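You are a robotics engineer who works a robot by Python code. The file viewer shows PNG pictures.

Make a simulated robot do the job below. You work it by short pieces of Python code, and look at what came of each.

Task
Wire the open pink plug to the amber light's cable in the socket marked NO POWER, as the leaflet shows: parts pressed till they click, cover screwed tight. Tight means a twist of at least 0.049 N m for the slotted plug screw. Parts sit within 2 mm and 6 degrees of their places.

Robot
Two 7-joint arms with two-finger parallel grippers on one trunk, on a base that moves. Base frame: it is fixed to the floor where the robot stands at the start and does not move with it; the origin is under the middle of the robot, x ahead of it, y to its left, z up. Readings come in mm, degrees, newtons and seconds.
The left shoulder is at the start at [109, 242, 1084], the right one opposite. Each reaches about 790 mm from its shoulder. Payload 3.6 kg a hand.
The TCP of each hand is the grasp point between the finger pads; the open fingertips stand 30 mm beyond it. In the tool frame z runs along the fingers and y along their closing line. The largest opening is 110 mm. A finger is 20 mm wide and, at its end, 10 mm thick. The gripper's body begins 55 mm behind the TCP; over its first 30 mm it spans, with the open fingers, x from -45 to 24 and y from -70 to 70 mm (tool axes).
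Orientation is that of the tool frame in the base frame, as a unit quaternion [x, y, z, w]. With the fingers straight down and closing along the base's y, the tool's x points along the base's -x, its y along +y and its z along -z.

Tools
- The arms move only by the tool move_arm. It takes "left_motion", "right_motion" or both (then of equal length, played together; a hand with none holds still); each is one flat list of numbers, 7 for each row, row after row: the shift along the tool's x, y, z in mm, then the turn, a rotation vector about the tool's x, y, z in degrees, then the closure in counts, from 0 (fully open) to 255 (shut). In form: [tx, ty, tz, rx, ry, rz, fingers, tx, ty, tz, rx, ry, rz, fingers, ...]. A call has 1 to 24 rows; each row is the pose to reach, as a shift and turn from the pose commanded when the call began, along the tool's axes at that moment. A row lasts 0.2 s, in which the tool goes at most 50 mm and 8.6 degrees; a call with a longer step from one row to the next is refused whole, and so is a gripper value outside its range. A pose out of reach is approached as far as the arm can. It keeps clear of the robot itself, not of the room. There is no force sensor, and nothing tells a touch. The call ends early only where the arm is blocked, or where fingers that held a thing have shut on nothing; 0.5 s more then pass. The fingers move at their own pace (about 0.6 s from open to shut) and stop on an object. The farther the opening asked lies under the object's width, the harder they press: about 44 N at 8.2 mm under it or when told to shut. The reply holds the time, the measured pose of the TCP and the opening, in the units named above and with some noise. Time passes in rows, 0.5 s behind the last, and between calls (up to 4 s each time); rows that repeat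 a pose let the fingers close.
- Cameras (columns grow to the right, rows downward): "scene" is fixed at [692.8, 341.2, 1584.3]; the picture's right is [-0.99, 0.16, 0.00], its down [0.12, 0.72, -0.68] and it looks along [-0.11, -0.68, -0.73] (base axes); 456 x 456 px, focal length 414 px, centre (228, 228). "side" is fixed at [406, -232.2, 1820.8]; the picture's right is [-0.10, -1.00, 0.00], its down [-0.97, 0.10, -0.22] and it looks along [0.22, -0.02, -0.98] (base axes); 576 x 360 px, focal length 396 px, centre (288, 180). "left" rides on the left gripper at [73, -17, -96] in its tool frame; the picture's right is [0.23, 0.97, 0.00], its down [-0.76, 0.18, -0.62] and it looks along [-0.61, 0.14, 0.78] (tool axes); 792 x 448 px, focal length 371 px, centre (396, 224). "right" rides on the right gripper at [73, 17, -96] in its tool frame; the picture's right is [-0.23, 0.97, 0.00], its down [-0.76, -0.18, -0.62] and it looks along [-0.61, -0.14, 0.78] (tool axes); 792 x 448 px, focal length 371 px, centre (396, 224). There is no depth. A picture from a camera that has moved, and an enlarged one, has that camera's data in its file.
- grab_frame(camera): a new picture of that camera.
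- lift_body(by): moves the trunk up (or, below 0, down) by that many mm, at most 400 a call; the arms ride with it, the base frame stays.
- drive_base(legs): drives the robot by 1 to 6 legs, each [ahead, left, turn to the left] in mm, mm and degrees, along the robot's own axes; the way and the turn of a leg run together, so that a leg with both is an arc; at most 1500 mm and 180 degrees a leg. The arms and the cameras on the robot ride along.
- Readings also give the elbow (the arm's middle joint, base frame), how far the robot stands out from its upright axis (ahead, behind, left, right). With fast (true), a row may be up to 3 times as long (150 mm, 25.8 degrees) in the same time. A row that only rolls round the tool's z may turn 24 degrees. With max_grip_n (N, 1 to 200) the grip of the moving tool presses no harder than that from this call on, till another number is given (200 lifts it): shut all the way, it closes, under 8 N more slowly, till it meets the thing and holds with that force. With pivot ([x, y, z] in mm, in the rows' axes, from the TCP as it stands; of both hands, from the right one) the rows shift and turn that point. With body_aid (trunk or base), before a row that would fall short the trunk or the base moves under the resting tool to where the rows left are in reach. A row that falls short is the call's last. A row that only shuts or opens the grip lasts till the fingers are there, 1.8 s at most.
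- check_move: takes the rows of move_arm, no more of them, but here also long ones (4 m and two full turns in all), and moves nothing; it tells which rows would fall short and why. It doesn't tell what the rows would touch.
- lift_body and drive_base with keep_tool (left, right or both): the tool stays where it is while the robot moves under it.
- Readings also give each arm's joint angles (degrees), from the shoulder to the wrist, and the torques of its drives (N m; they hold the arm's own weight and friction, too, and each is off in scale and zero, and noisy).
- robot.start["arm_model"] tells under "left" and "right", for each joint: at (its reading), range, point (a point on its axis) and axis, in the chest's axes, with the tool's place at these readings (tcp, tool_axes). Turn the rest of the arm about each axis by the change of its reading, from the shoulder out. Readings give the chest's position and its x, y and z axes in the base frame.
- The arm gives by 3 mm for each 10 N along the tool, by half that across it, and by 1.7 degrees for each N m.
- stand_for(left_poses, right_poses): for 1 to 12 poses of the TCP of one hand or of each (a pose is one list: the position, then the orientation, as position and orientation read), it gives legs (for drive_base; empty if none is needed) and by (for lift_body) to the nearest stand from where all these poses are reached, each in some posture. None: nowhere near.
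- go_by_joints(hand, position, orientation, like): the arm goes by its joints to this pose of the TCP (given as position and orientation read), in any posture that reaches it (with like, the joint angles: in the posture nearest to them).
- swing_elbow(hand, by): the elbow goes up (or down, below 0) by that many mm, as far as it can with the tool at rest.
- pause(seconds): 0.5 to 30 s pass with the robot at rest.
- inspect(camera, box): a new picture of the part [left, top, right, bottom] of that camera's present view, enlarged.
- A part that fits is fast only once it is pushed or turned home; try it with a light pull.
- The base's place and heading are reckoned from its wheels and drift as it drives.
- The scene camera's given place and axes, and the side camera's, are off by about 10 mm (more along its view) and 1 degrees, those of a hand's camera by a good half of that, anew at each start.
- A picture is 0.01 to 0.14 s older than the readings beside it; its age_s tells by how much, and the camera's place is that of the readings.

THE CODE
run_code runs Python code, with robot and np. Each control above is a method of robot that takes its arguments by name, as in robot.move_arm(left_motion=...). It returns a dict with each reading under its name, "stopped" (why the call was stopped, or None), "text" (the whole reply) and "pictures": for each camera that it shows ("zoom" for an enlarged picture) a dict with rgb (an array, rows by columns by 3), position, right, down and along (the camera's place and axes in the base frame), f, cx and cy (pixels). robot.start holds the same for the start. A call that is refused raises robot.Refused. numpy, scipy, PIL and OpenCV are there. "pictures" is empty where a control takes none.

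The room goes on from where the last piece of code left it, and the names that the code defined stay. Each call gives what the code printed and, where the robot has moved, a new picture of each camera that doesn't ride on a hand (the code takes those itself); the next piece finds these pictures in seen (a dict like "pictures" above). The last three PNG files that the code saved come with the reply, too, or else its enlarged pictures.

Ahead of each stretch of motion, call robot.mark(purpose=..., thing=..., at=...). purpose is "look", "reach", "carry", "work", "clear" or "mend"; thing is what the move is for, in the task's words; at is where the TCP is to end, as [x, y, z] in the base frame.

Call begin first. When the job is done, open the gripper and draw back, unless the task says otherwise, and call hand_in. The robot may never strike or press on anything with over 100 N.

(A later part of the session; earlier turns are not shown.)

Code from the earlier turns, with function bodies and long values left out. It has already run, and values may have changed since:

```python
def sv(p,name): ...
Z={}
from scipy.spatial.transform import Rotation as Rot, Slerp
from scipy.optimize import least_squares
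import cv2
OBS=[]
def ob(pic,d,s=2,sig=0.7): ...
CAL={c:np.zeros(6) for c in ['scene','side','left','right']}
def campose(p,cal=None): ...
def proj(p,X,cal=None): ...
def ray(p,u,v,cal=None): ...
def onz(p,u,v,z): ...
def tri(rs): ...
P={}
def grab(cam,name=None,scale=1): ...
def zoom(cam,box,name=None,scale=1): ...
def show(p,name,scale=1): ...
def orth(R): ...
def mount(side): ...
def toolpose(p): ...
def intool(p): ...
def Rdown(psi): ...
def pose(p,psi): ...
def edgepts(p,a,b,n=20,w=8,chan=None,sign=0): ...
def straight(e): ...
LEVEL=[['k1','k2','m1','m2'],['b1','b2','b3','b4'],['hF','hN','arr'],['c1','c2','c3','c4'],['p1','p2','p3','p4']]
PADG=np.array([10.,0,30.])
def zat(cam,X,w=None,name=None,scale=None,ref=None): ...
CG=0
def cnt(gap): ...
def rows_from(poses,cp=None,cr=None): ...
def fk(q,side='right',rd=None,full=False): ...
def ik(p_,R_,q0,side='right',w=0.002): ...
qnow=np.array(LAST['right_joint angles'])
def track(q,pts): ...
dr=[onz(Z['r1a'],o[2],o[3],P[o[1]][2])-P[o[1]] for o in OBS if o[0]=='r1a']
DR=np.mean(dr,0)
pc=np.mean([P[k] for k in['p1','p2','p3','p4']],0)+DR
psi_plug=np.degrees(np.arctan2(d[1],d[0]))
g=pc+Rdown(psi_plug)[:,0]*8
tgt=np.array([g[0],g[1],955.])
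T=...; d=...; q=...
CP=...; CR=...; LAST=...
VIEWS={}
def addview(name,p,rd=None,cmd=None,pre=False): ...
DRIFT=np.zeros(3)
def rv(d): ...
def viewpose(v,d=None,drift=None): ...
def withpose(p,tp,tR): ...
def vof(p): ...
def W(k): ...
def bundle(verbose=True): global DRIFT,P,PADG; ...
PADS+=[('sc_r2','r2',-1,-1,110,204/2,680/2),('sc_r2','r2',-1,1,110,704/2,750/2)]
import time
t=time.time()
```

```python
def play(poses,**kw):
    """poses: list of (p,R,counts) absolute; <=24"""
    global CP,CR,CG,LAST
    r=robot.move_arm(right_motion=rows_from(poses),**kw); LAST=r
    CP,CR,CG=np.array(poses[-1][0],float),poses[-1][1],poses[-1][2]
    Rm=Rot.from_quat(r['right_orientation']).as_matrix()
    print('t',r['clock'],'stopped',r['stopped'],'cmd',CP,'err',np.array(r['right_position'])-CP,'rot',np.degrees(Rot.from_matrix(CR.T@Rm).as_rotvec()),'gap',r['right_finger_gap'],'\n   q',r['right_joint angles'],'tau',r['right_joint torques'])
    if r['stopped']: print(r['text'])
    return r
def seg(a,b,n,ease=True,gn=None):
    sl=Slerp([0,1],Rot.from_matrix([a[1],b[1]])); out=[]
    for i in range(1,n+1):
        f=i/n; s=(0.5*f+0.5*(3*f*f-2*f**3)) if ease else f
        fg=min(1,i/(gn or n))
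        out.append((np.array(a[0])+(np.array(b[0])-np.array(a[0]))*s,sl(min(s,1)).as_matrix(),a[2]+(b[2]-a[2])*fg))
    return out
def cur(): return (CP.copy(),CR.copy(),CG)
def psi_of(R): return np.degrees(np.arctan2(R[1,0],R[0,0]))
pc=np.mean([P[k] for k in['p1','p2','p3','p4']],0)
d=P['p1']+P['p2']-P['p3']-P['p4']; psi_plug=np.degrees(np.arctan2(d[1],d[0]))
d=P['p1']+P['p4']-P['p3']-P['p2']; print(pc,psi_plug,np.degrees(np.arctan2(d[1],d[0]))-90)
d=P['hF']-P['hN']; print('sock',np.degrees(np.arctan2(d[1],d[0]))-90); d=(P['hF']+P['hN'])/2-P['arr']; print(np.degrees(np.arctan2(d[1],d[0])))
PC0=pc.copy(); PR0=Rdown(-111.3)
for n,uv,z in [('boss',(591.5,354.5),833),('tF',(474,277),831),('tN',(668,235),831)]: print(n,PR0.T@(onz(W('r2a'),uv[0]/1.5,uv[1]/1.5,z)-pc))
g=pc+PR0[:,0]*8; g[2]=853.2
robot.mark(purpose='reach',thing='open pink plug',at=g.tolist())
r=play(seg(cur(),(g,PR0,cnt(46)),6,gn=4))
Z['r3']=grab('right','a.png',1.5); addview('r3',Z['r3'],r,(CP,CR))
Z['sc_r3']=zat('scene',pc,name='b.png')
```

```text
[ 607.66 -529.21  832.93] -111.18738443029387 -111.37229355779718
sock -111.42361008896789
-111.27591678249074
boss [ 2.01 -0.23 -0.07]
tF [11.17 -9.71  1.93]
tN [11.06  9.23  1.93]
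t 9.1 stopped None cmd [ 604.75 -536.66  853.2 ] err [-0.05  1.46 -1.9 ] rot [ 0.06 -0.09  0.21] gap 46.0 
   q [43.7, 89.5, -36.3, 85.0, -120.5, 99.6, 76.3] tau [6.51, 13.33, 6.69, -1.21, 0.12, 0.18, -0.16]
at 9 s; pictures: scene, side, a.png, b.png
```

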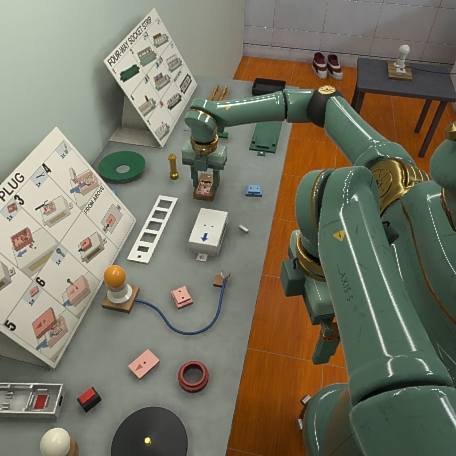

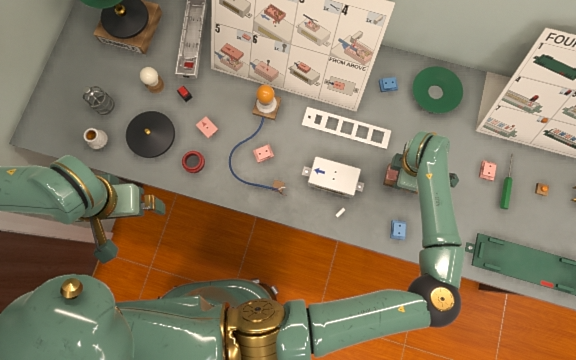

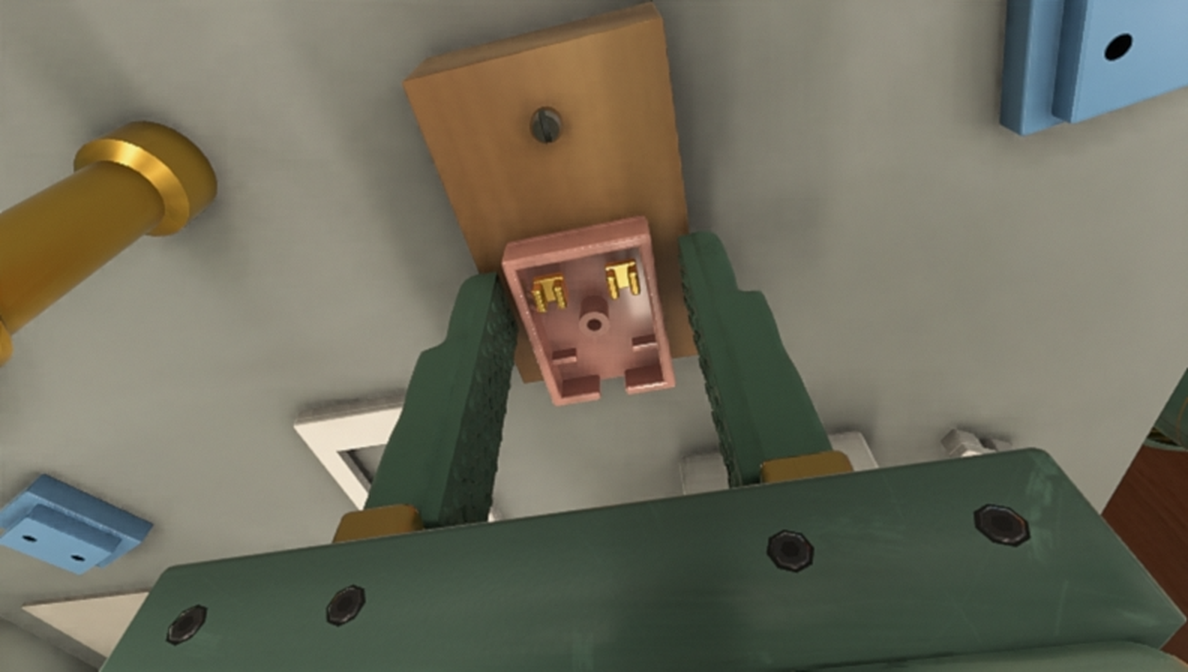

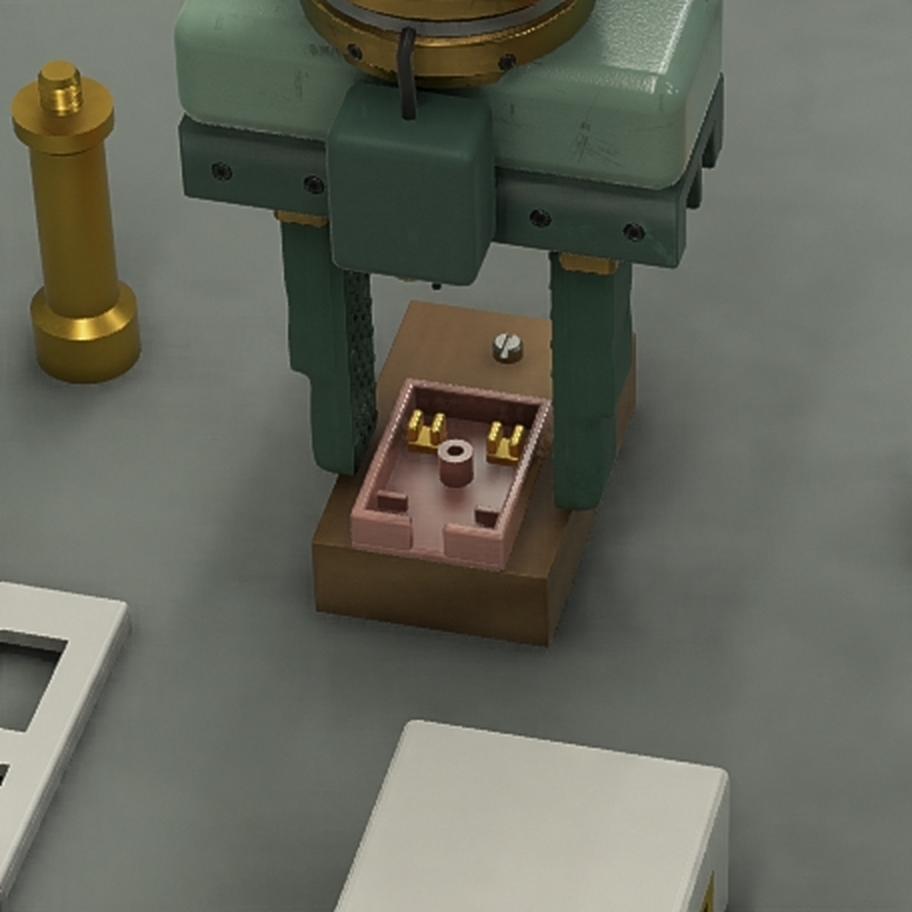

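```python
Z['r3a']=zoom('right',[275,138,515,274],'a.png',1.5)
Z['r3b']=zoom('right',[260,0,460,113],'b.png',1.5)
print(toolpose(Z['r3'])[0],fk(LAST['right_joint angles'])[0])
for n in ['p1','p2','p3','p4','boss']: print(n,1.5*proj(withpose(Z['r3a'],CP,CR),P[n]))
for n in ['b1','b2','screw']: print(n,1.5*proj(withpose(Z['r3b'],CP,CR),P[n]))
for s in (1,-1): print(2*proj(Z['sc_r3'],CP+CR@[-9.7,23.6*s,30]))
```

```text
[ 604.29 -535.27  850.09] [ 603.74 -536.59  852.96]
p1 [309.18 188.09]
p2 [795.45  92.33]
p3 [878.53 589.57]
p4 [480.8 654.4]
boss [611.14 387.43]
b1 [ 73.89 327.95]
b2 [1093.07   81.91]
screw [637.42 512.03]
[553.13 507.99]
[355.04 478.18]
at 9 s; pictures: a.png, b.png
```

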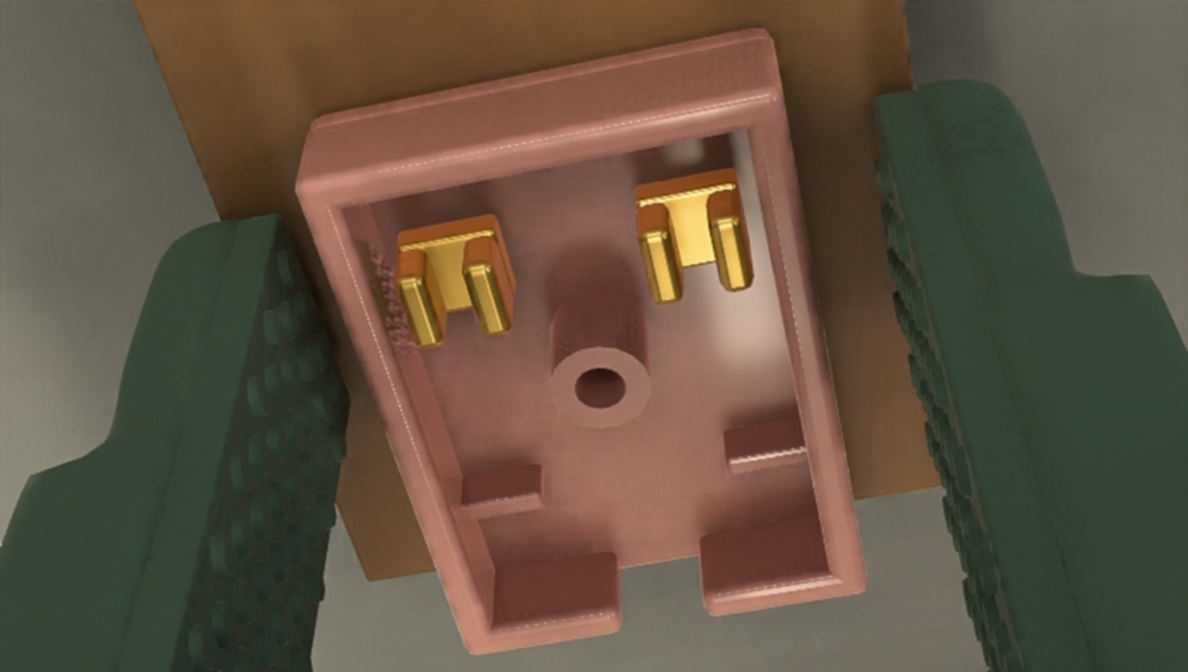

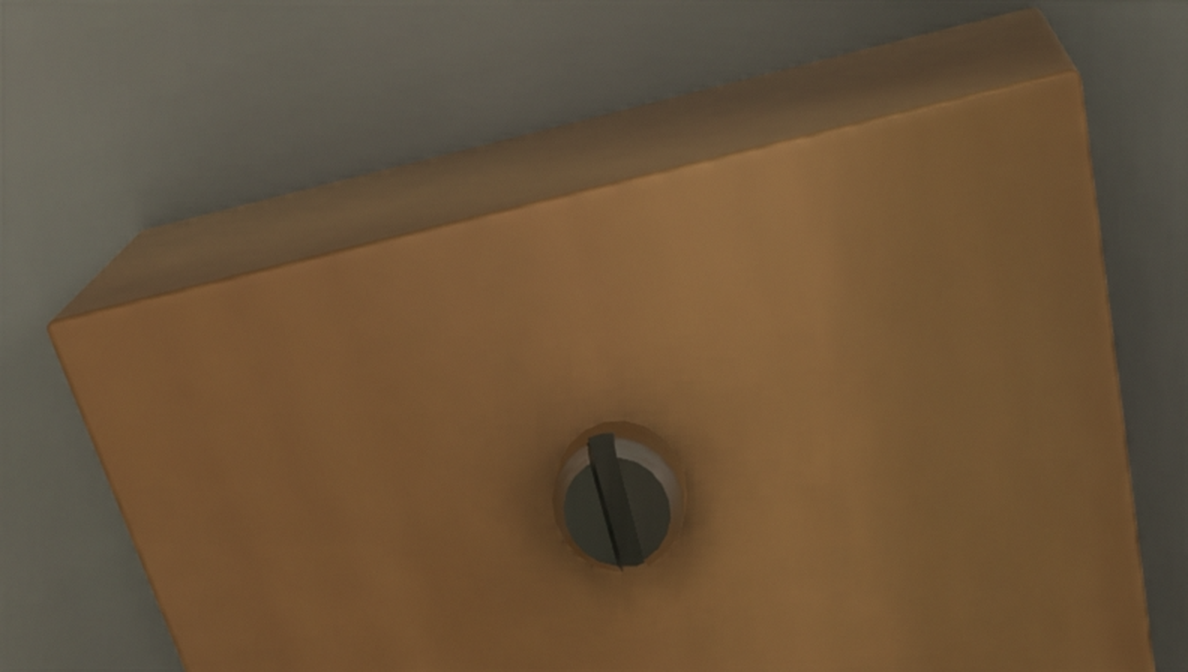

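```python
def addview(name,p):
    a,b=fk(LAST['right_joint angles'])
    VIEWS[name]=dict(p=0.6*a+0.4*CP,R=orth(b+CR+toolpose(p)[1]),cam='right',pre=False,d=np.zeros(6),key=tuple(p['position']),rd=LAST,cmd=(CP.copy(),CR.copy()))
addview('r3',Z['r3'])
ob('r3a',dict(boss=(600.5,387.5)),s=1.5,sig=1)
ob('r3a',dict(p1=(294,191),p2=(785,94),p3=(866,591),p4=(470,656),b4=(369,581)),s=1.5,sig=2)
ob('r3b',dict(b1=(47,325),b2=(1081,71),screw=(617,512)),s=1.5,sig=2)
g=CP+CR@[0,-0.9,0]
r=play([(g,CR,cnt(38)),(g,CR,255)])
print(fk(LAST['right_joint angles'])[0])
assert 30<r['right_finger_gap']<38
HC=(P['hF']+P['hN'])/2; SR=Rdown(-111.35)
t=HC-SR[:,0]*3; t[2]=899
robot.mark(purpose='carry',thing='open pink plug',at=[float(t[0]),float(t[1]),873.5])
def spline(pts,n):
    """smooth path through waypoints (p,R,g), first = current; arc-length eased"""
    from scipy.interpolate import PchipInterpolator
    Pp=np.array([w[0] for w in pts],float); s=np.r_[0,np.cumsum(np.linalg.norm(np.diff(Pp,axis=0),axis=1)**0.6+1e-6)]; s/=s[-1]
    f=PchipInterpolator(s,Pp); sl=Slerp(s,Rot.from_matrix([w[1] for w in pts])); out=[]
    for i in range(1,n+1):
        u=i/n; u=min(1,0.6*u+0.4*(3*u*u-2*u**3))
        out.append((f(u),sl(u).as_matrix(),float(np.interp(u,s,[w[2] for w in pts]))))
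    return out
up=np.array([0,0,1.])
path=spline([cur(),(CP+up*26,CR,255),(CP+(t-CP)*[.2,.2,0]+up*52,CR,255),(t,SR,255)],13)
print(np.array([p[0] for p in path]))
r=play(path)
print(fk(LAST['right_joint angles'])[0])
Z['r4']=grab('right'); addview('r4',Z['r4'])
Z['r4a']=zoom('right',[200,55,590,275],'a.png',1.5)
Z['sc_r4']=zat('scene',HC+up*10,name='b.png')
Z['si_r4']=zat('side',pc,name='c.png')
```

```text
t 10.0 stopped None cmd [ 605.59 -536.99  853.2 ] err [-0.59  0.69 -1.5 ] rot [0.   0.   0.21] gap 35.2 
   q [44.1, 88.9, -36.1, 84.5, -121.3, 100.5, 75.7] tau [6.93, 12.51, 6.99, -1.25, 0.17, 0.17, -0.12]
[ 605.21 -536.66  852.91]
[[ 605.59 -536.99  860.8 ]
 [ 605.59 -536.99  869.57]
 [ 605.59 -536.99  878.7 ]
 [ 605.93 -532.57  888.98]
 [ 606.87 -520.13  899.52]
 [ 608.07 -504.29  905.13]
 [ 609.32 -487.82  905.18]
 [ 610.77 -468.64  904.99]
 [ 612.37 -447.46  904.48]
 [ 614.05 -425.3   903.57]
 [ 615.72 -403.3   902.25]
 [ 617.27 -382.8   900.66]
 [ 618.6  -365.14  899.  ]]
t 13.2 stopped None cmd [ 618.6  -365.14  899.  ] err [-1.6  -1.66  0.7 ] rot [0.   0.   0.16] gap 35.2 
   q [52.5, 79.9, -31.4, 113.0, -137.7, 123.7, 97.0] tau [7.11, 8.91, 7.04, -0.84, 0.27, 0.05, -0.16]
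[ 616.58 -366.76  900.35]
at 13 s; pictures: scene, side, a.png, b.png, c.png
```

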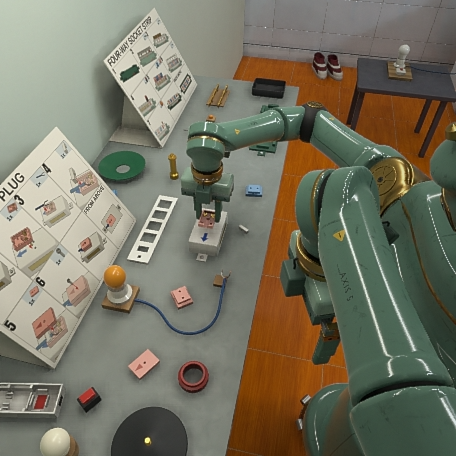

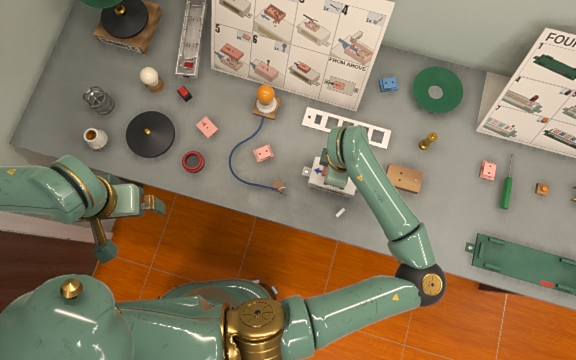

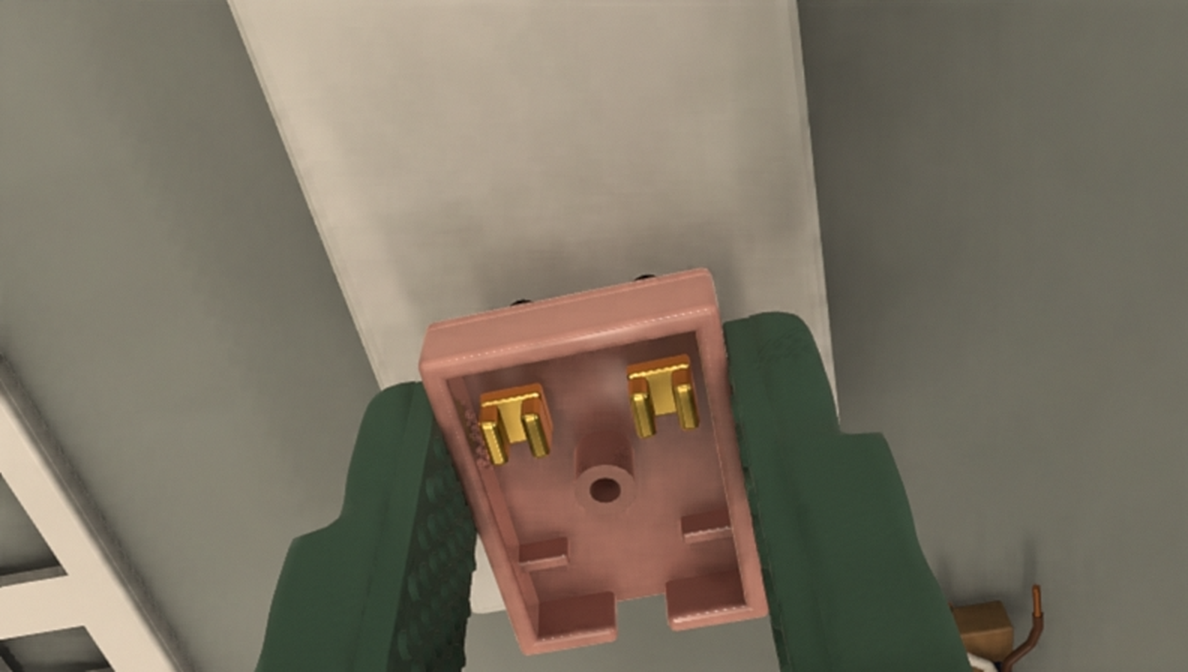

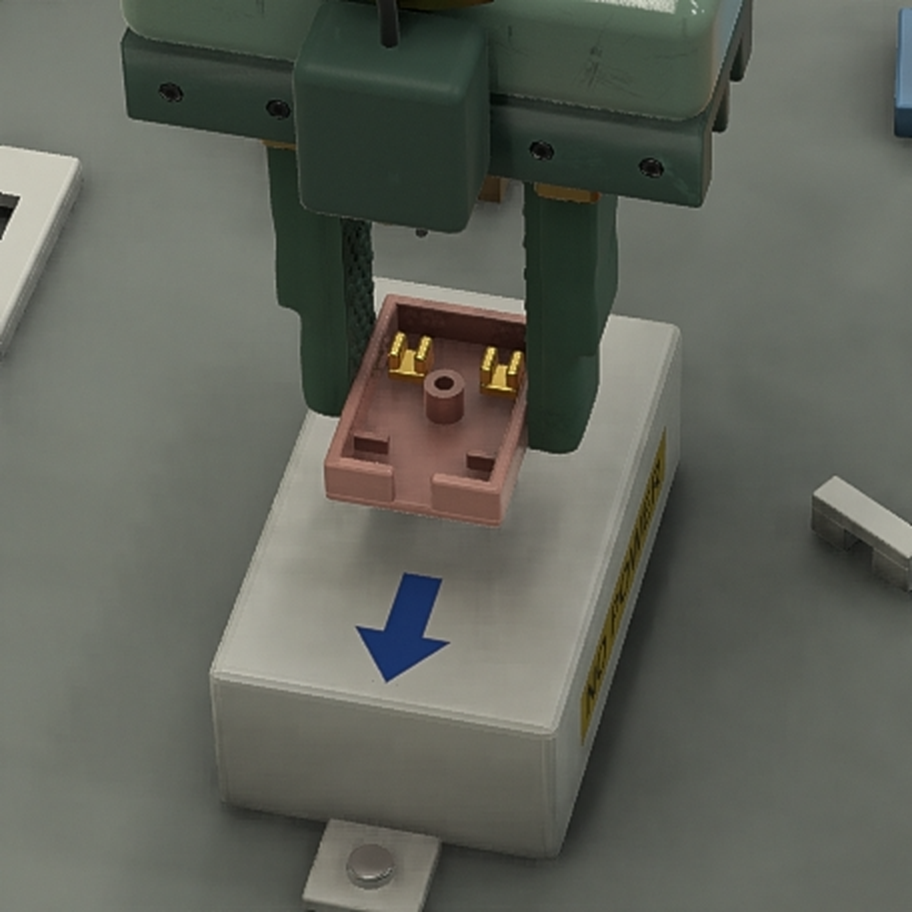

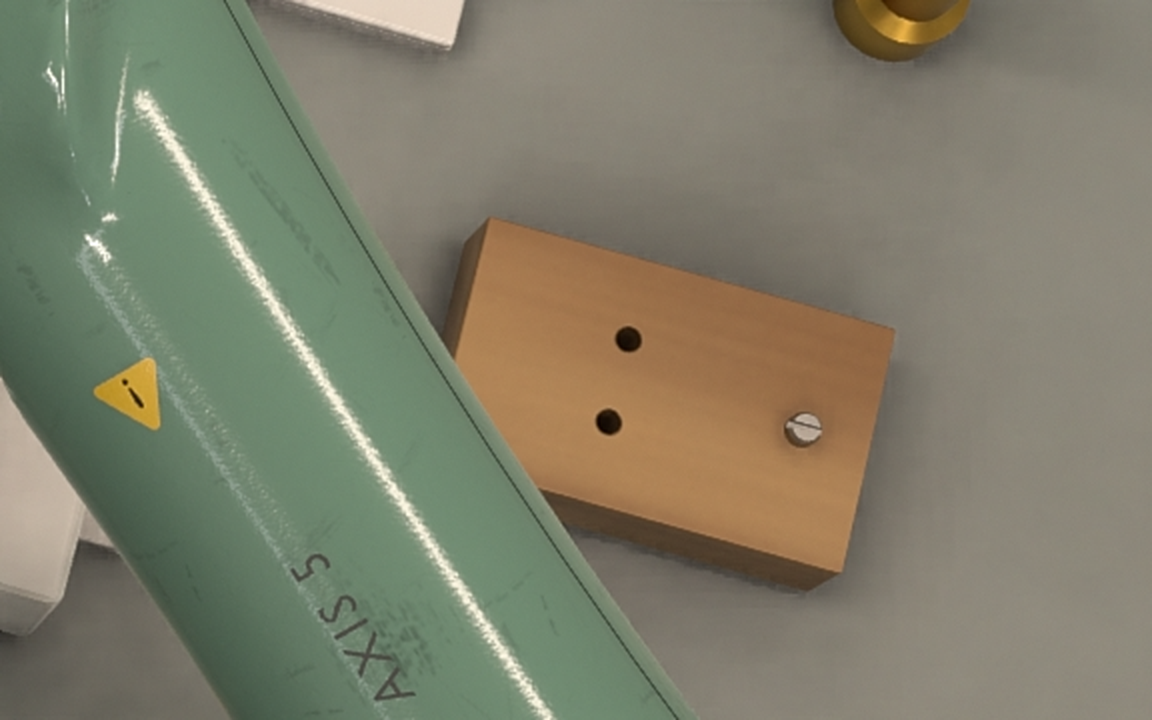

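```python
bundle(False)
print(LAST['text'])
for uv in [(628,339),(608.5,421.5)]: print('pin',PR0.T@(onz(Z['si_r4'],uv[0]/2,uv[1]/2,P['b1'][2])-np.mean([P[k] for k in['p1','p2','p3','p4']],0)))
pc=np.mean([P[k] for k in['p1','p2','p3','p4']],0)
for k in['p1','p2','p3','p4','boss','b1','screw']: print(k,PR0.T@(P[k]-pc))
HC=(P['hF']+P['hN'])/2; print(HC,pc)
PM=dict(p1=[25,-18,0],p2=[25,18,0],p3=[-25,18,0],p4=[-25,-18,0],boss=[2,0,0])
def fitpose(obs,p0,R0,pri=(3,3,3,2,2,2)):
    """obs: (pic,Xlocal,u,v,sig)"""
    def f(x):
        R=R0@rv(x[3:]); p_=p0+R0@x[:3]
        return np.concatenate([x/np.array(pri)]+[(proj(o[0],p_+R@np.array(o[1],float))-o[2:4])/o[4] for o in obs])
    s=least_squares(f,np.zeros(6)); x=s.x
    print('fit d',x,'res',s.fun[6:])
    return p0+R0@x[:3],R0@rv(x[3:])
PM={k:PR0.T@(P[k]-pc) for k in PM}
o1=[(intool(Z['r4a']),PM[k],u/1.5,v/1.5,1) for k,(u,v) in dict(p1=(417,368),p2=(720,309),p3=(768,615),p4=(525,655),boss=(605,489.5)).items()]
PT=fitpose(o1,np.array([-8,0,20.3]),np.eye(3)); print(PT[0])
o2=[(Z['sc_r4'],PM[k],u/2,v/2,.5) for k,(u,v) in dict(p1=(387,295),p3=(501,489),p4=(324,462),boss=(444,383)).items()]
PW=fitpose(o2,HC-SR[:,0]*11+up*37.5,SR@PT[1],pri=(3,3,.7,.3,.3,1)); print(PW[0])
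Z['r4b']=zoom('right',[330,110,462,185],'a.png',1.5)
show(Z['r4'],'b.png',1.5)
```

```text
r0 [-0.33  0.24 -0.04 -0.05  0.01 -0.04]
l0 [ 0.31 -0.24  0.17  0.04 -0.02 -0.04]
r1 [-0.12 -0.15  0.3   0.05  0.01  0.01]
r2 [ 0.05 -0.23 -0.21 -0.02  0.01  0.03]
r3 [ 0.11  0.47 -0.19 -0.   -0.03 -0.  ]
r4 [ 0.  0.  0.  0. -0. -0.]
{'scene': array([ 1.96, -0.09,  3.11,  0.33,  0.35, -0.36]), 'side': array([-2.42,  6.56,  2.86, -0.07, -0.03, -0.48]), 'left': array([ 0.42, -2.6 ,  6.76, -0.42, -0.14, -0.02]), 'right': array([-2.33, -5.73, -3.72,  0.21,  1.01, -0.38])} [ 9.69  0.59 29.93] [-1.14 -0.17  0.02] rms 0.4699136345675898 pads [-0.28 -0.1   0.38  0.24 -0.05  0.03 -0.1  -0.12  0.2  -0.3  -0.3   0.76  0.12  0.08 -0.07 -0.51  0.56  0.44 -0.32 -0.1  -0.04  0.3  -0.53 -0.5   0.77 -0.14
  0.02 -0.16]
clock: 13.2
left_position: [528.4, 56.9, 1104.6]
left_orientation: [-0.001, 1.0, 0.0, 0.0]
left_finger_gap: 109.9
left_joint angles: [141.2, 11.5, -85.4, 106.0, 163.8, -110.7, 132.2]
left_joint torques: [10.17, 3.72, 6.69, -6.41, 0.03, 0.06, 0.03]
left_elbow: [535.8, 348.8, 1272.1]
right_position: [617.0, -366.8, 899.7]
right_orientation: [-0.563, 0.827, 0.0, 0.0]
right_finger_gap: 35.2
right_joint angles: [52.5, 79.9, -31.4, 113.0, -137.7, 123.7, 97.0]
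right_joint torques: [7.11, 8.91, 7.04, -0.84, 0.27, 0.05, -0.16]
right_elbow: [353.8, -478.5, 1044.5]
right joints allow a turn about the tool's z of: [90.0, -270.0]
trunk travel left (down, up): [-202.0, 562.0]
robot x, y, heading: [182.3, 69.8, 0.3]
stands out: [497.0, 327.0, 328.0, 616.0]
chest position: [269.9, 68.6, 1088.8]
chest axes: [[0.9684, 0.0027, -0.2495], [-0.0028, 1.0, 0.0003], [0.2495, 0.0004, 0.9684]]
pin [11.05 -9.79 11.18]
pin [11.01  9.15 11.18]
p1 [ 24.67 -17.9   -0.16]
p2 [24.6  17.93 -0.03]
p3 [-24.67  17.75   0.19]
p4 [-24.6  -17.78  -0.01]
boss [ 2.06 -0.18  0.04]
b1 [ 65.8  -27.81  11.18]
screw [50.84 -0.18  7.45]
[ 617.64 -368.33  842.28] [ 607.75 -529.52  833.25]
fit d [ 0.44  0.11 -0.18 -0.04  0.27 -0.01] res [ 0.46  0.02 -0.34 -0.09  0.66 -0.17 -0.71 -0.13 -0.1   0.35]
[-7.56  0.11 20.12]
fit d [ 2.68  1.01  0.07 -0.31 -0.56 -0.18] res [-0.69 -1.95 -0.51  1.63  0.91  0.4   0.24 -0.14]
[ 619.73 -360.21  879.72]
at 13 s; pictures: a.png, b.png
```

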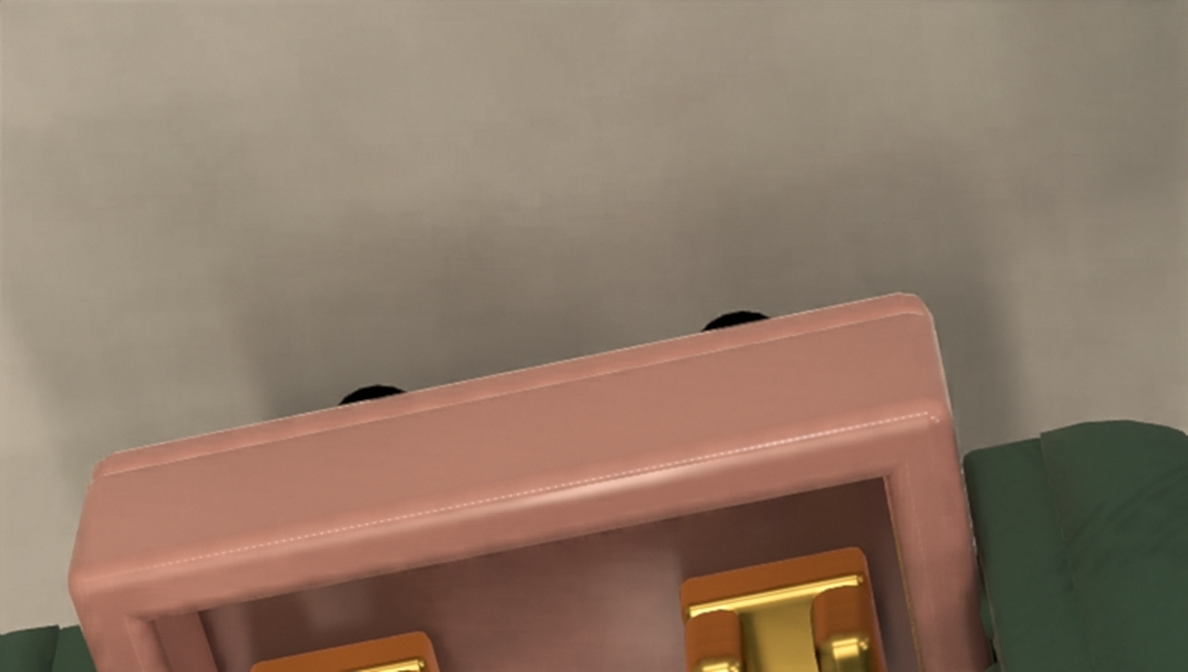

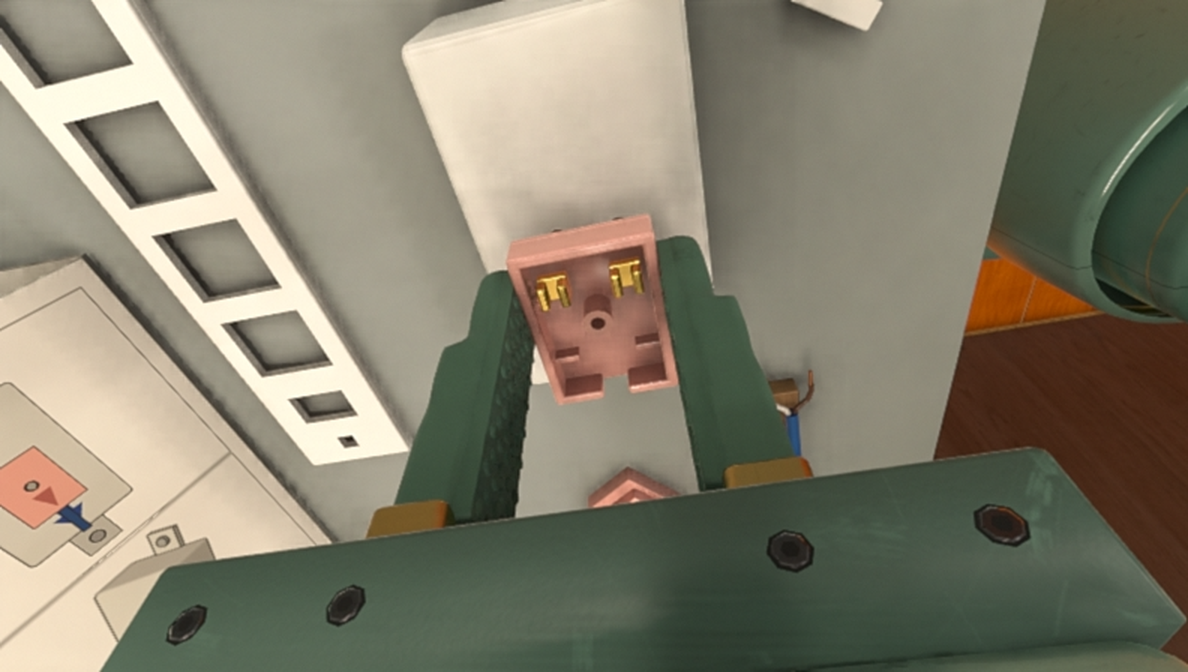

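```python
def fittool(hand,fixed,p0=None,R0=None,pri=(2,2,2,.15,.15,.2)):
    """hand: (pic, Xworld,u,v,sig); fixed: (pic,Xtool,u,v,sig)"""
    a,b=fk(LAST['right_joint angles'])
    p0=a if p0 is None else p0; R0=orth(b+CR) if R0 is None else R0
    def f(x):
        R=R0@rv(x[3:]); p_=p0+R0@x[:3]
        return np.concatenate([x/np.array(pri)]+[(proj(withpose(o[0],p_,R),o[1])-o[2:4])/o[4] for o in hand]+[(proj(o[0],p_+R@np.array(o[1],float))-o[2:4])/o[4] for o in fixed])
    s=least_squares(f,np.zeros(6)); x=s.x
    print('tool d (vs fk)',x,'res',s.fun[6:])
    return p0+R0@x[:3],R0@rv(x[3:])
hand=[(Z['r4b'],P['hF']+SR[:,0]*2.45,372/1.5,385.5/1.5,1.5),(Z['r4b'],P['hN']+SR[:,0]*2.45,735/1.5,311.5/1.5,1.5)]
fixed=[(o[0],PT[0]+PT[1]@o[1],o[2],o[3],o[4]) for o in o2]
tp,tR=fittool(hand,fixed)
print(tp,CP)
for s,n in((-1,'hF'),(1,'hN')):
    pin=tp+tR@(PT[0]+PT[1]@[11.03,9.5*s-0.15,11.2+18]); print(n,SR.T@(P[n]-pin))
print(np.degrees(Rot.from_matrix((tR@PT[1]).T@SR).as_rotvec()))
```

```text
tool d (vs fk) [-0.32 -0.57 -0.22  0.05 -0.22 -0.19] res [-1.12 -0.22 -0.32  0.83 -1.18 -3.16 -1.21  2.57  0.07  0.28 -0.32 -0.33]
[ 617.22 -366.67  900.58] [ 618.6  -365.14  899.  ]
hF [-1.96 -0.89  9.03]
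hN [-2.04 -0.91  8.98]
[-0.04 -0.03  0.12]
at 13 s; pictures: none, as the robot has not moved
```

```python
def mkedge(pic,a,b,z,w=4,chan=None,sign=0,s=1):
    e=edgepts(pic,np.array(a)/s,np.array(b)/s,16,w,chan,sign); print('straight',np.abs(straight(e)).max().round(2),end=' ')
    X=np.array([onz(pic,u,v,z) for u,v in e]); c=X.mean(0); d=np.linalg.svd(X-c)[2][0]
    return [c+d*((X[0]-c)@d),c+d*((X[-1]-c)@d)]
p4=withpose(Z['r4'],tp,tR)
EDG={}
EDG['far']=mkedge(p4,(408,75),(478,260),841,s=1.5)
EDG['near']=mkedge(p4,(687,20),(708,230),840.5,s=1.5)
EDG['s1']=mkedge(p4,(130,25),(400,432),804,s=1.5)
EDG['s2']=mkedge(p4,(325,464),(400,453),805,s=1.5)
for k,e in EDG.items(): print(k,[SR.T@(x-HC) for x in e])
r=play(seg(cur(),(CP+CR@[-2.0,-0.9,6.5],CR,255),2))
print(fk(LAST['right_joint angles'])[0])
Z['r5']=grab('right','a.png',1.5)
Z['sc_r5']=zat('scene',HC+up*10,name='b.png')
def trackpt(pa,uv,pb,guess,h=10,srch=12):
    A=np.asarray(pa['rgb']).astype(np.float32);B=np.asarray(pb['rgb']).astype(np.float32)
    T=cv2.getRectSubPix(A,(2*h+1,2*h+1),(float(uv[0])-.5,float(uv[1])-.5)); I=cv2.getRectSubPix(B,(2*(h+srch)+1,)*2,(float(guess[0])-.5,float(guess[1])-.5))
    m=cv2.matchTemplate(I,T,cv2.TM_CCOEFF_NORMED); j,i=np.unravel_index(m[1:-1,1:-1].argmax(),m[1:-1,1:-1].shape);j+=1;i+=1
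    dx=.5*(m[j,i-1]-m[j,i+1])/(m[j,i-1]-2*m[j,i]+m[j,i+1]);dy=.5*(m[j-1,i]-m[j+1,i])/(m[j-1,i]-2*m[j,i]+m[j+1,i])
    return np.array(guess)+[i+dx-srch,j+dy-srch],m[j,i]
def edgeobs(pic,p_,R_,edges,w=5,chan=None,sig=0.4):
    q=withpose(pic,p_,R_); H,Wd=pic['rgb'].shape[:2]; out=[]
    for e in edges:
        X=np.linspace(e[0],e[1],30); uv=proj(q,X); ok=(uv[:,0]>8)&(uv[:,0]<Wd-8)&(uv[:,1]>8)&(uv[:,1]<H-8)
        if ok.sum()<4: continue
        out.append((pic,e,edgepts(pic,uv[ok][0],uv[ok][-1],8,w,chan),sig))
    return out
def fittool(hand,fixed,edges=[],p0=None,R0=None,pri=(1,1,1,.12,.12,.2)):
    a,b=fk(LAST['right_joint angles'])
    p0=a if p0 is None else p0; R0=orth(b+CR) if R0 is None else R0
    def f(x):
        R=R0@rv(x[3:]); p_=p0+R0@x[:3]
        r=[x/np.array(pri)]+[(proj(withpose(o[0],p_,R),o[1])-o[2:4])/o[4] for o in hand]+[(proj(o[0],p_+R@np.array(o[1],float))-o[2:4])/o[4] for o in fixed]
        for pic,e,pts,sg in edges:
            A,B=proj(withpose(pic,p_,R),np.array(e)); t=(B-A)/np.linalg.norm(B-A); r.append((pts-A)@[-t[1],t[0]]/sg)
        return np.concatenate(r)
    s=least_squares(f,np.zeros(6),loss='soft_l1'); x=s.x
    print('tool d (vs fk)',x,'res',s.fun[6:].round(1))
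    return p0+R0@x[:3],R0@rv(x[3:])
a,b=fk(LAST['right_joint angles']); bt=PT[0]+PT[1]@PM['boss']
uv,sc=trackpt(Z['sc_r4'],(222,191.5),Z['sc_r5'],proj(Z['sc_r5'],a+b@bt),14); print(uv,sc)
tp,tR=fittool([],[(Z['sc_r5'],bt,uv[0],uv[1],.3)],edgeobs(Z['r5'],a,b,list(EDG.values())))
print(tp)
for s,n in((-1,'hF'),(1,'hN')):
    pin=tp+tR@(PT[0]+PT[1]@[11.03,9.5*s-0.15,11.2+18]); print(n,SR.T@(P[n]-pin))
```

```text
straight 0.06 straight 0.1 straight 1.43 straight 0.07 far [array([ 52.87, -35.72,   1.28]), array([ -3.08, -35.61,   1.28])]
near [array([50.06, 35.64,  1.78]), array([-8.65, 35.9 ,  1.78])]
s1 [array([  77.79, -122.52,   38.28]), array([-110.81, -122.78,   38.28])]
s2 [array([-124.06, -171.1 ,   37.28]), array([-124.2 , -128.45,   37.28])]
t 14.0 stopped None cmd [ 620.17 -363.61  892.5 ] err [-0.27 -0.99 -0.7 ] rot [0.   0.   0.16] gap 35.2 
   q [51.6, 79.3, -31.6, 113.0, -138.0, 122.6, 97.8] tau [8.19, 8.04, 6.49, -0.69, 0.11, 0.15, -0.17]
[ 617.96 -364.55  892.56]
[220.06 208.39] 0.9646223
tool d (vs fk) [ 0.05 -0.39 -0.26  0.23  0.07 -0.29] res [ 0.6  0.4  1.2  1.   0.8  0.6  0.4 -0.1 -0.  -0.2  0.   0.1  0.1 -0.1 -0.3 -0.3 -0.5 -0.4 -0.9 -1.2 -0.7 -0.2  0.2  0.2  0.7  0.9  0.2  0.3  0.2  0.  -0.1
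 -0.2 -0.3 -0.5]
[ 618.3  -364.74  892.83]
hF [-0.03 -0.42  1.33]
hN [-0.15 -0.45  1.23]
at 14 s; pictures: scene, side, a.png, b.png
```

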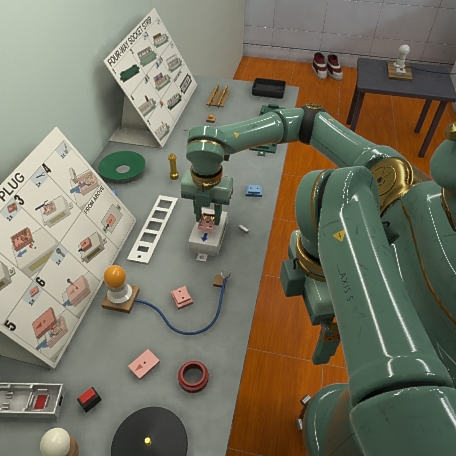

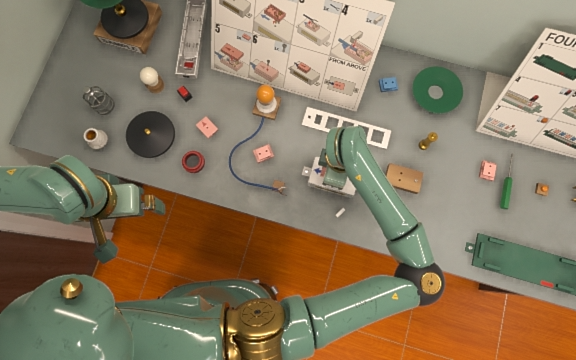

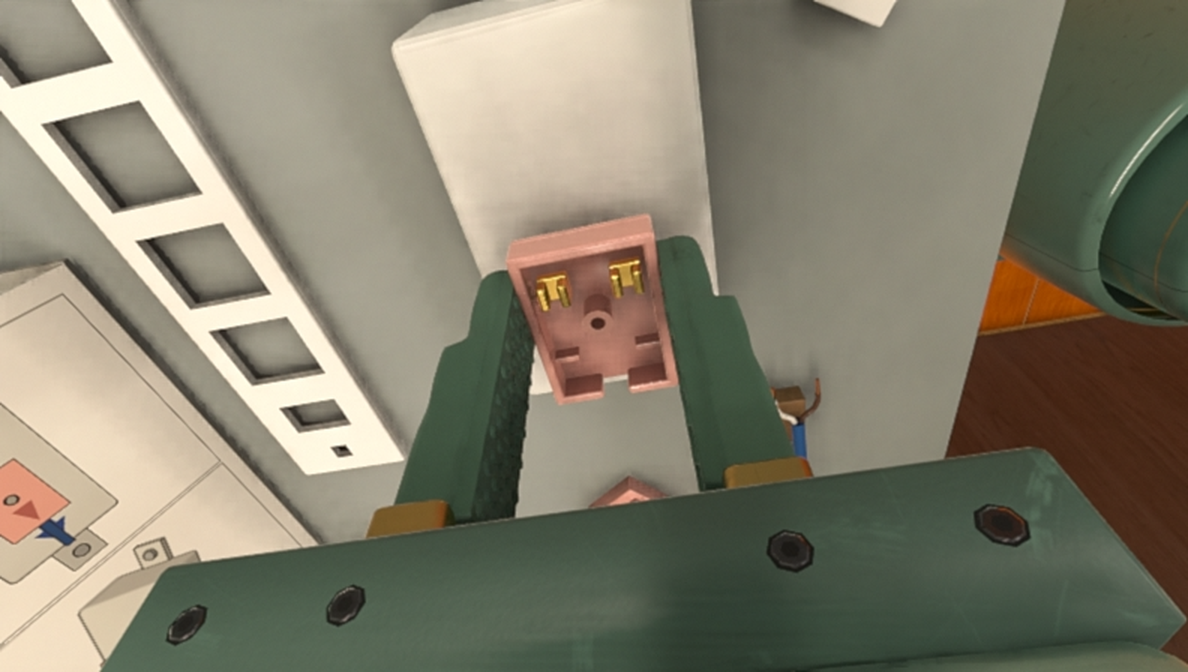

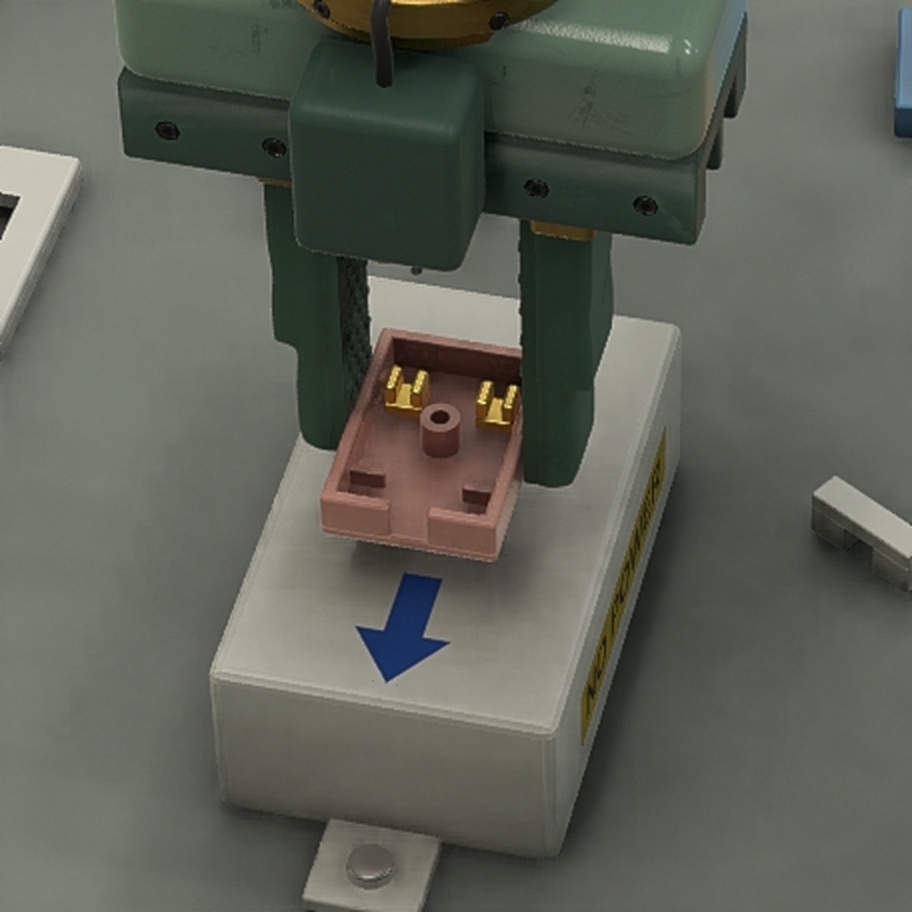

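```python
def wrench(rd,ref):
    p_,R_,pts,axs=fk(rd['right_joint angles'],rd=rd,full=True)
    tip=p_+R_[:,2]*30
    J=np.array([np.cross(a,(tip-q)/1000) for q,a in zip(pts,axs)])
    d=np.array(rd['right_joint torques'])-np.array(ref['right_joint torques']); w=1/np.array([.6,.6,.4,.4,.08,.08,.08])
    return R_.T@np.linalg.lstsq(J*w[:,None],d*w,rcond=None)[0]
def st(ref=None):
    a,b=fk(LAST['right_joint angles']); print('   fk',a,'fk-cmd (tool)',CR.T@(a-CP),'F',wrench(LAST,ref) if ref else '')
    return a
REF=LAST
robot.mark(purpose='work',thing='open pink plug into the socket',at=[618.6,-365,873.5])
r=play(seg(cur(),(CP+CR@[0,-0.35,8],CR,255),3)); a=st(REF)
if a[2]-CP[2]<2.5:
    r=play(seg(cur(),(CP+CR@[0,0,18],CR,255),6)); a=st(REF)
Z['r6']=grab('right','a.png',1.5)
Z['sc_r6']=zat('scene',HC+up*10,name='b.png')
```

```text
t 15.0 stopped None cmd [ 620.5  -363.74  884.5 ] err [-0.8  -0.56  1.2 ] rot [0.03 0.16 0.16] gap 35.2 
   q [51.0, 78.9, -31.9, 112.7, -138.3, 121.7, 98.2] tau [7.42, 7.57, 6.3, -0.22, 0.22, -0.25, -0.09]
   fk [ 618.88 -364.71  886.47] fk-cmd (tool) [ 1.49  1.15 -1.97] F [-2.51 -1.57  2.22]
t 16.5 stopped None cmd [ 620.5  -363.74  866.5 ] err [-1.1  -0.76  6.3 ] rot [0.19 0.13 0.16] gap 35.2 
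   q [48.4, 78.8, -31.6, 112.7, -137.8, 118.5, 100.0] tau [3.6, 5.23, 3.58, -0.41, 0.7, -0.16, -0.13]
   fk [ 618.25 -362.9   872.97] fk-cmd (tool) [ 0.04  2.39 -6.47] F [-4.58 -0.6  12.04]
at 17 s; pictures: scene, side, a.png, b.png
```

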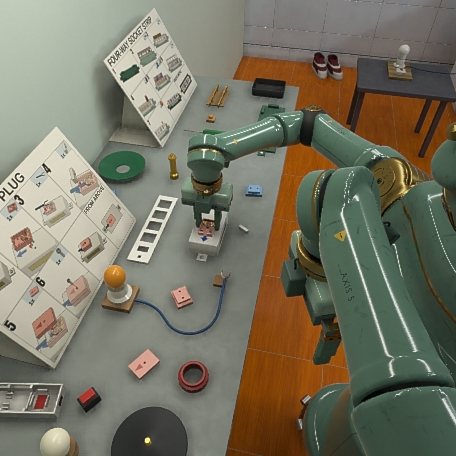

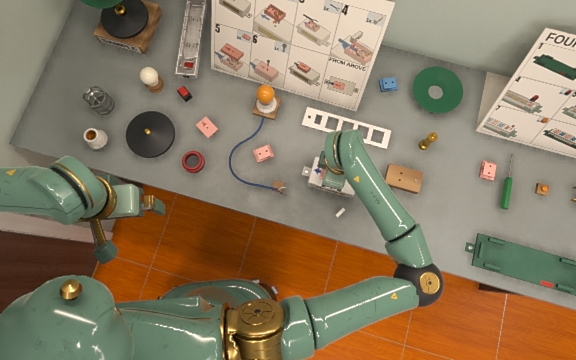

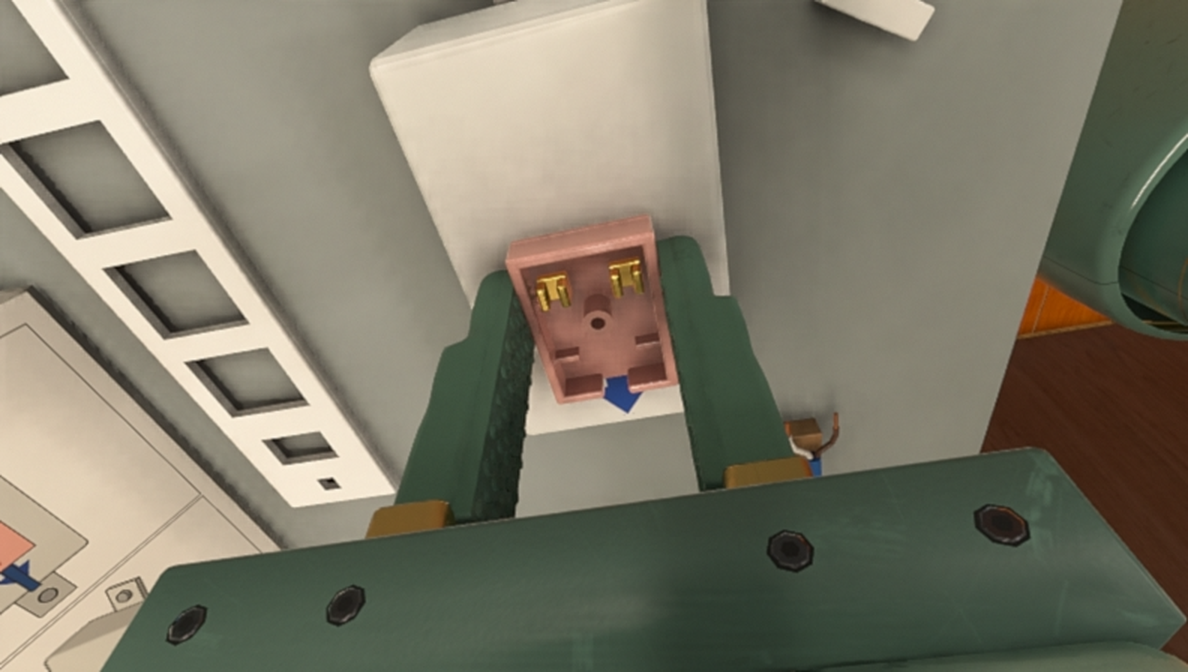

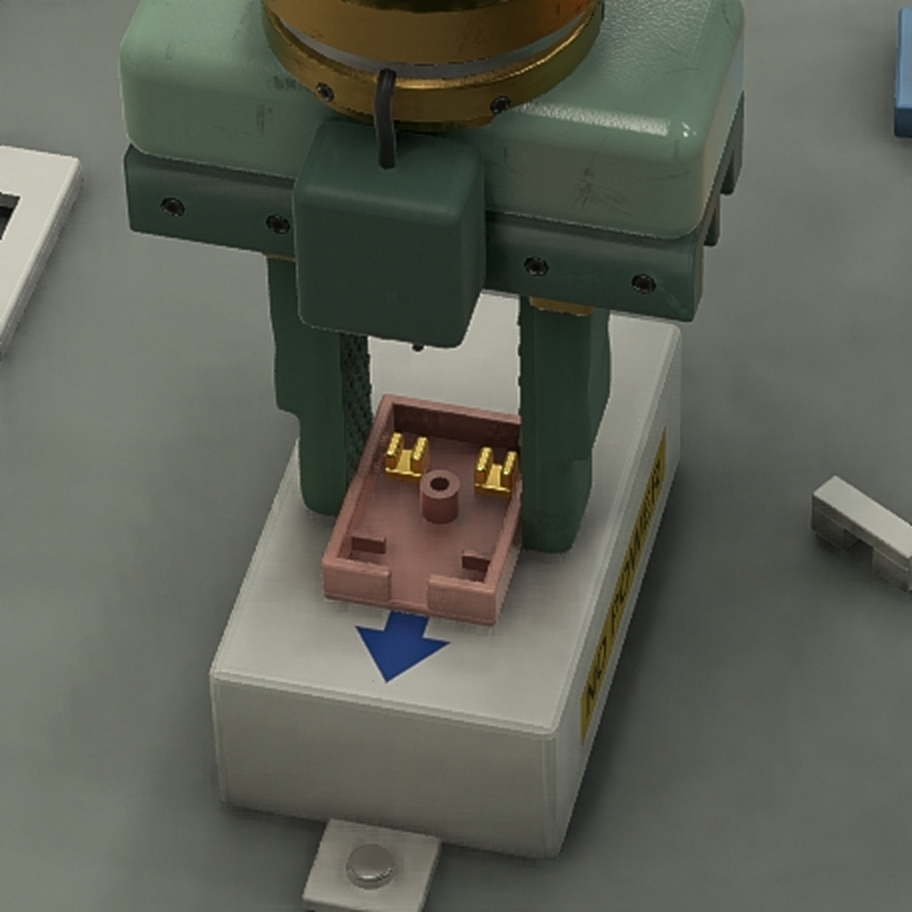

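```python
a,b=fk(LAST['right_joint angles'])
uv6,sc=trackpt(Z['sc_r4'],(222,191.5),Z['sc_r6'],proj(Z['sc_r6'],a+b@bt),14); print(uv6,sc)
tp,tR=fittool([],[(Z['sc_r6'],bt,uv6[0],uv6[1],.3)],edgeobs(Z['r6'],a,b,list(EDG.values())))
print(tp,'plug bottom vs socket',SR.T@(HC-(tp+tR@(PT[0]+PT[1]@[11.03,-0.15,11.2]))))
print('expected boss px',proj(Z['sc_r6'],HC+SR@[-8.97,0,-11.14]))
```

```text
[220.03 241.77] 0.94326353
tool d (vs fk) [ 1.66 -1.34 -0.42  0.17  0.07 -0.14] res [-0.2  0.3  1.   0.7  0.6  0.3 -0.1 -0.4 -0.5 -0.6  0.9  0.2  0.1 -0.3 -0.5 -0.6 -0.5 -0.5  0.2 -0.6 -1.1 -1.1 -0.2  0.5  1.3  2.5  0.  -0.  -0.1 -0.2  0.
 -0.  -0.1 -0.2]
[ 618.89 -364.94  873.39] plug bottom vs socket [ 0.01  0.13 -0.15]
expected boss px [220.24 241.39]
at 17 s; pictures: none, as the robot has not moved
```

```python
PRESS=LAST
r=play(seg(cur(),(np.array([CP[0]-0.6,CP[1]-0.3,875.3]),CR,255),3)); a=st(REF)
Z['sc_r7']=zat('scene',HC+up*10,name='b.png')
print(trackpt(Z['sc_r6'],uv6,Z['sc_r7'],uv6,14),uv6)
print('hand',trackpt(Z['sc_r6'],(268,133),Z['sc_r7'],(268,133),14))
```

```text
t 17.3 stopped None cmd [ 619.9  -364.04  875.3 ] err [-0.3  -0.56 -2.5 ] rot [0.03 0.16 0.16] gap 35.2 
   q [48.7, 78.9, -31.7, 112.8, -137.8, 118.9, 99.8] tau [10.37, 8.05, 8.46, 0.07, 0.44, 0.02, -0.16]
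   fk [ 619.63 -364.95  873.2 ] fk-cmd (tool) [ 0.95 -0.09  2.1 ] F [-2.59 -0.22 -5.95]
(array([219.87, 241.85]), np.float32(0.9790204)) [220.03 241.77]
hand (array([267.12, 132.74]), np.float32(0.9644126))
at 17 s; pictures: scene, side, b.png
```

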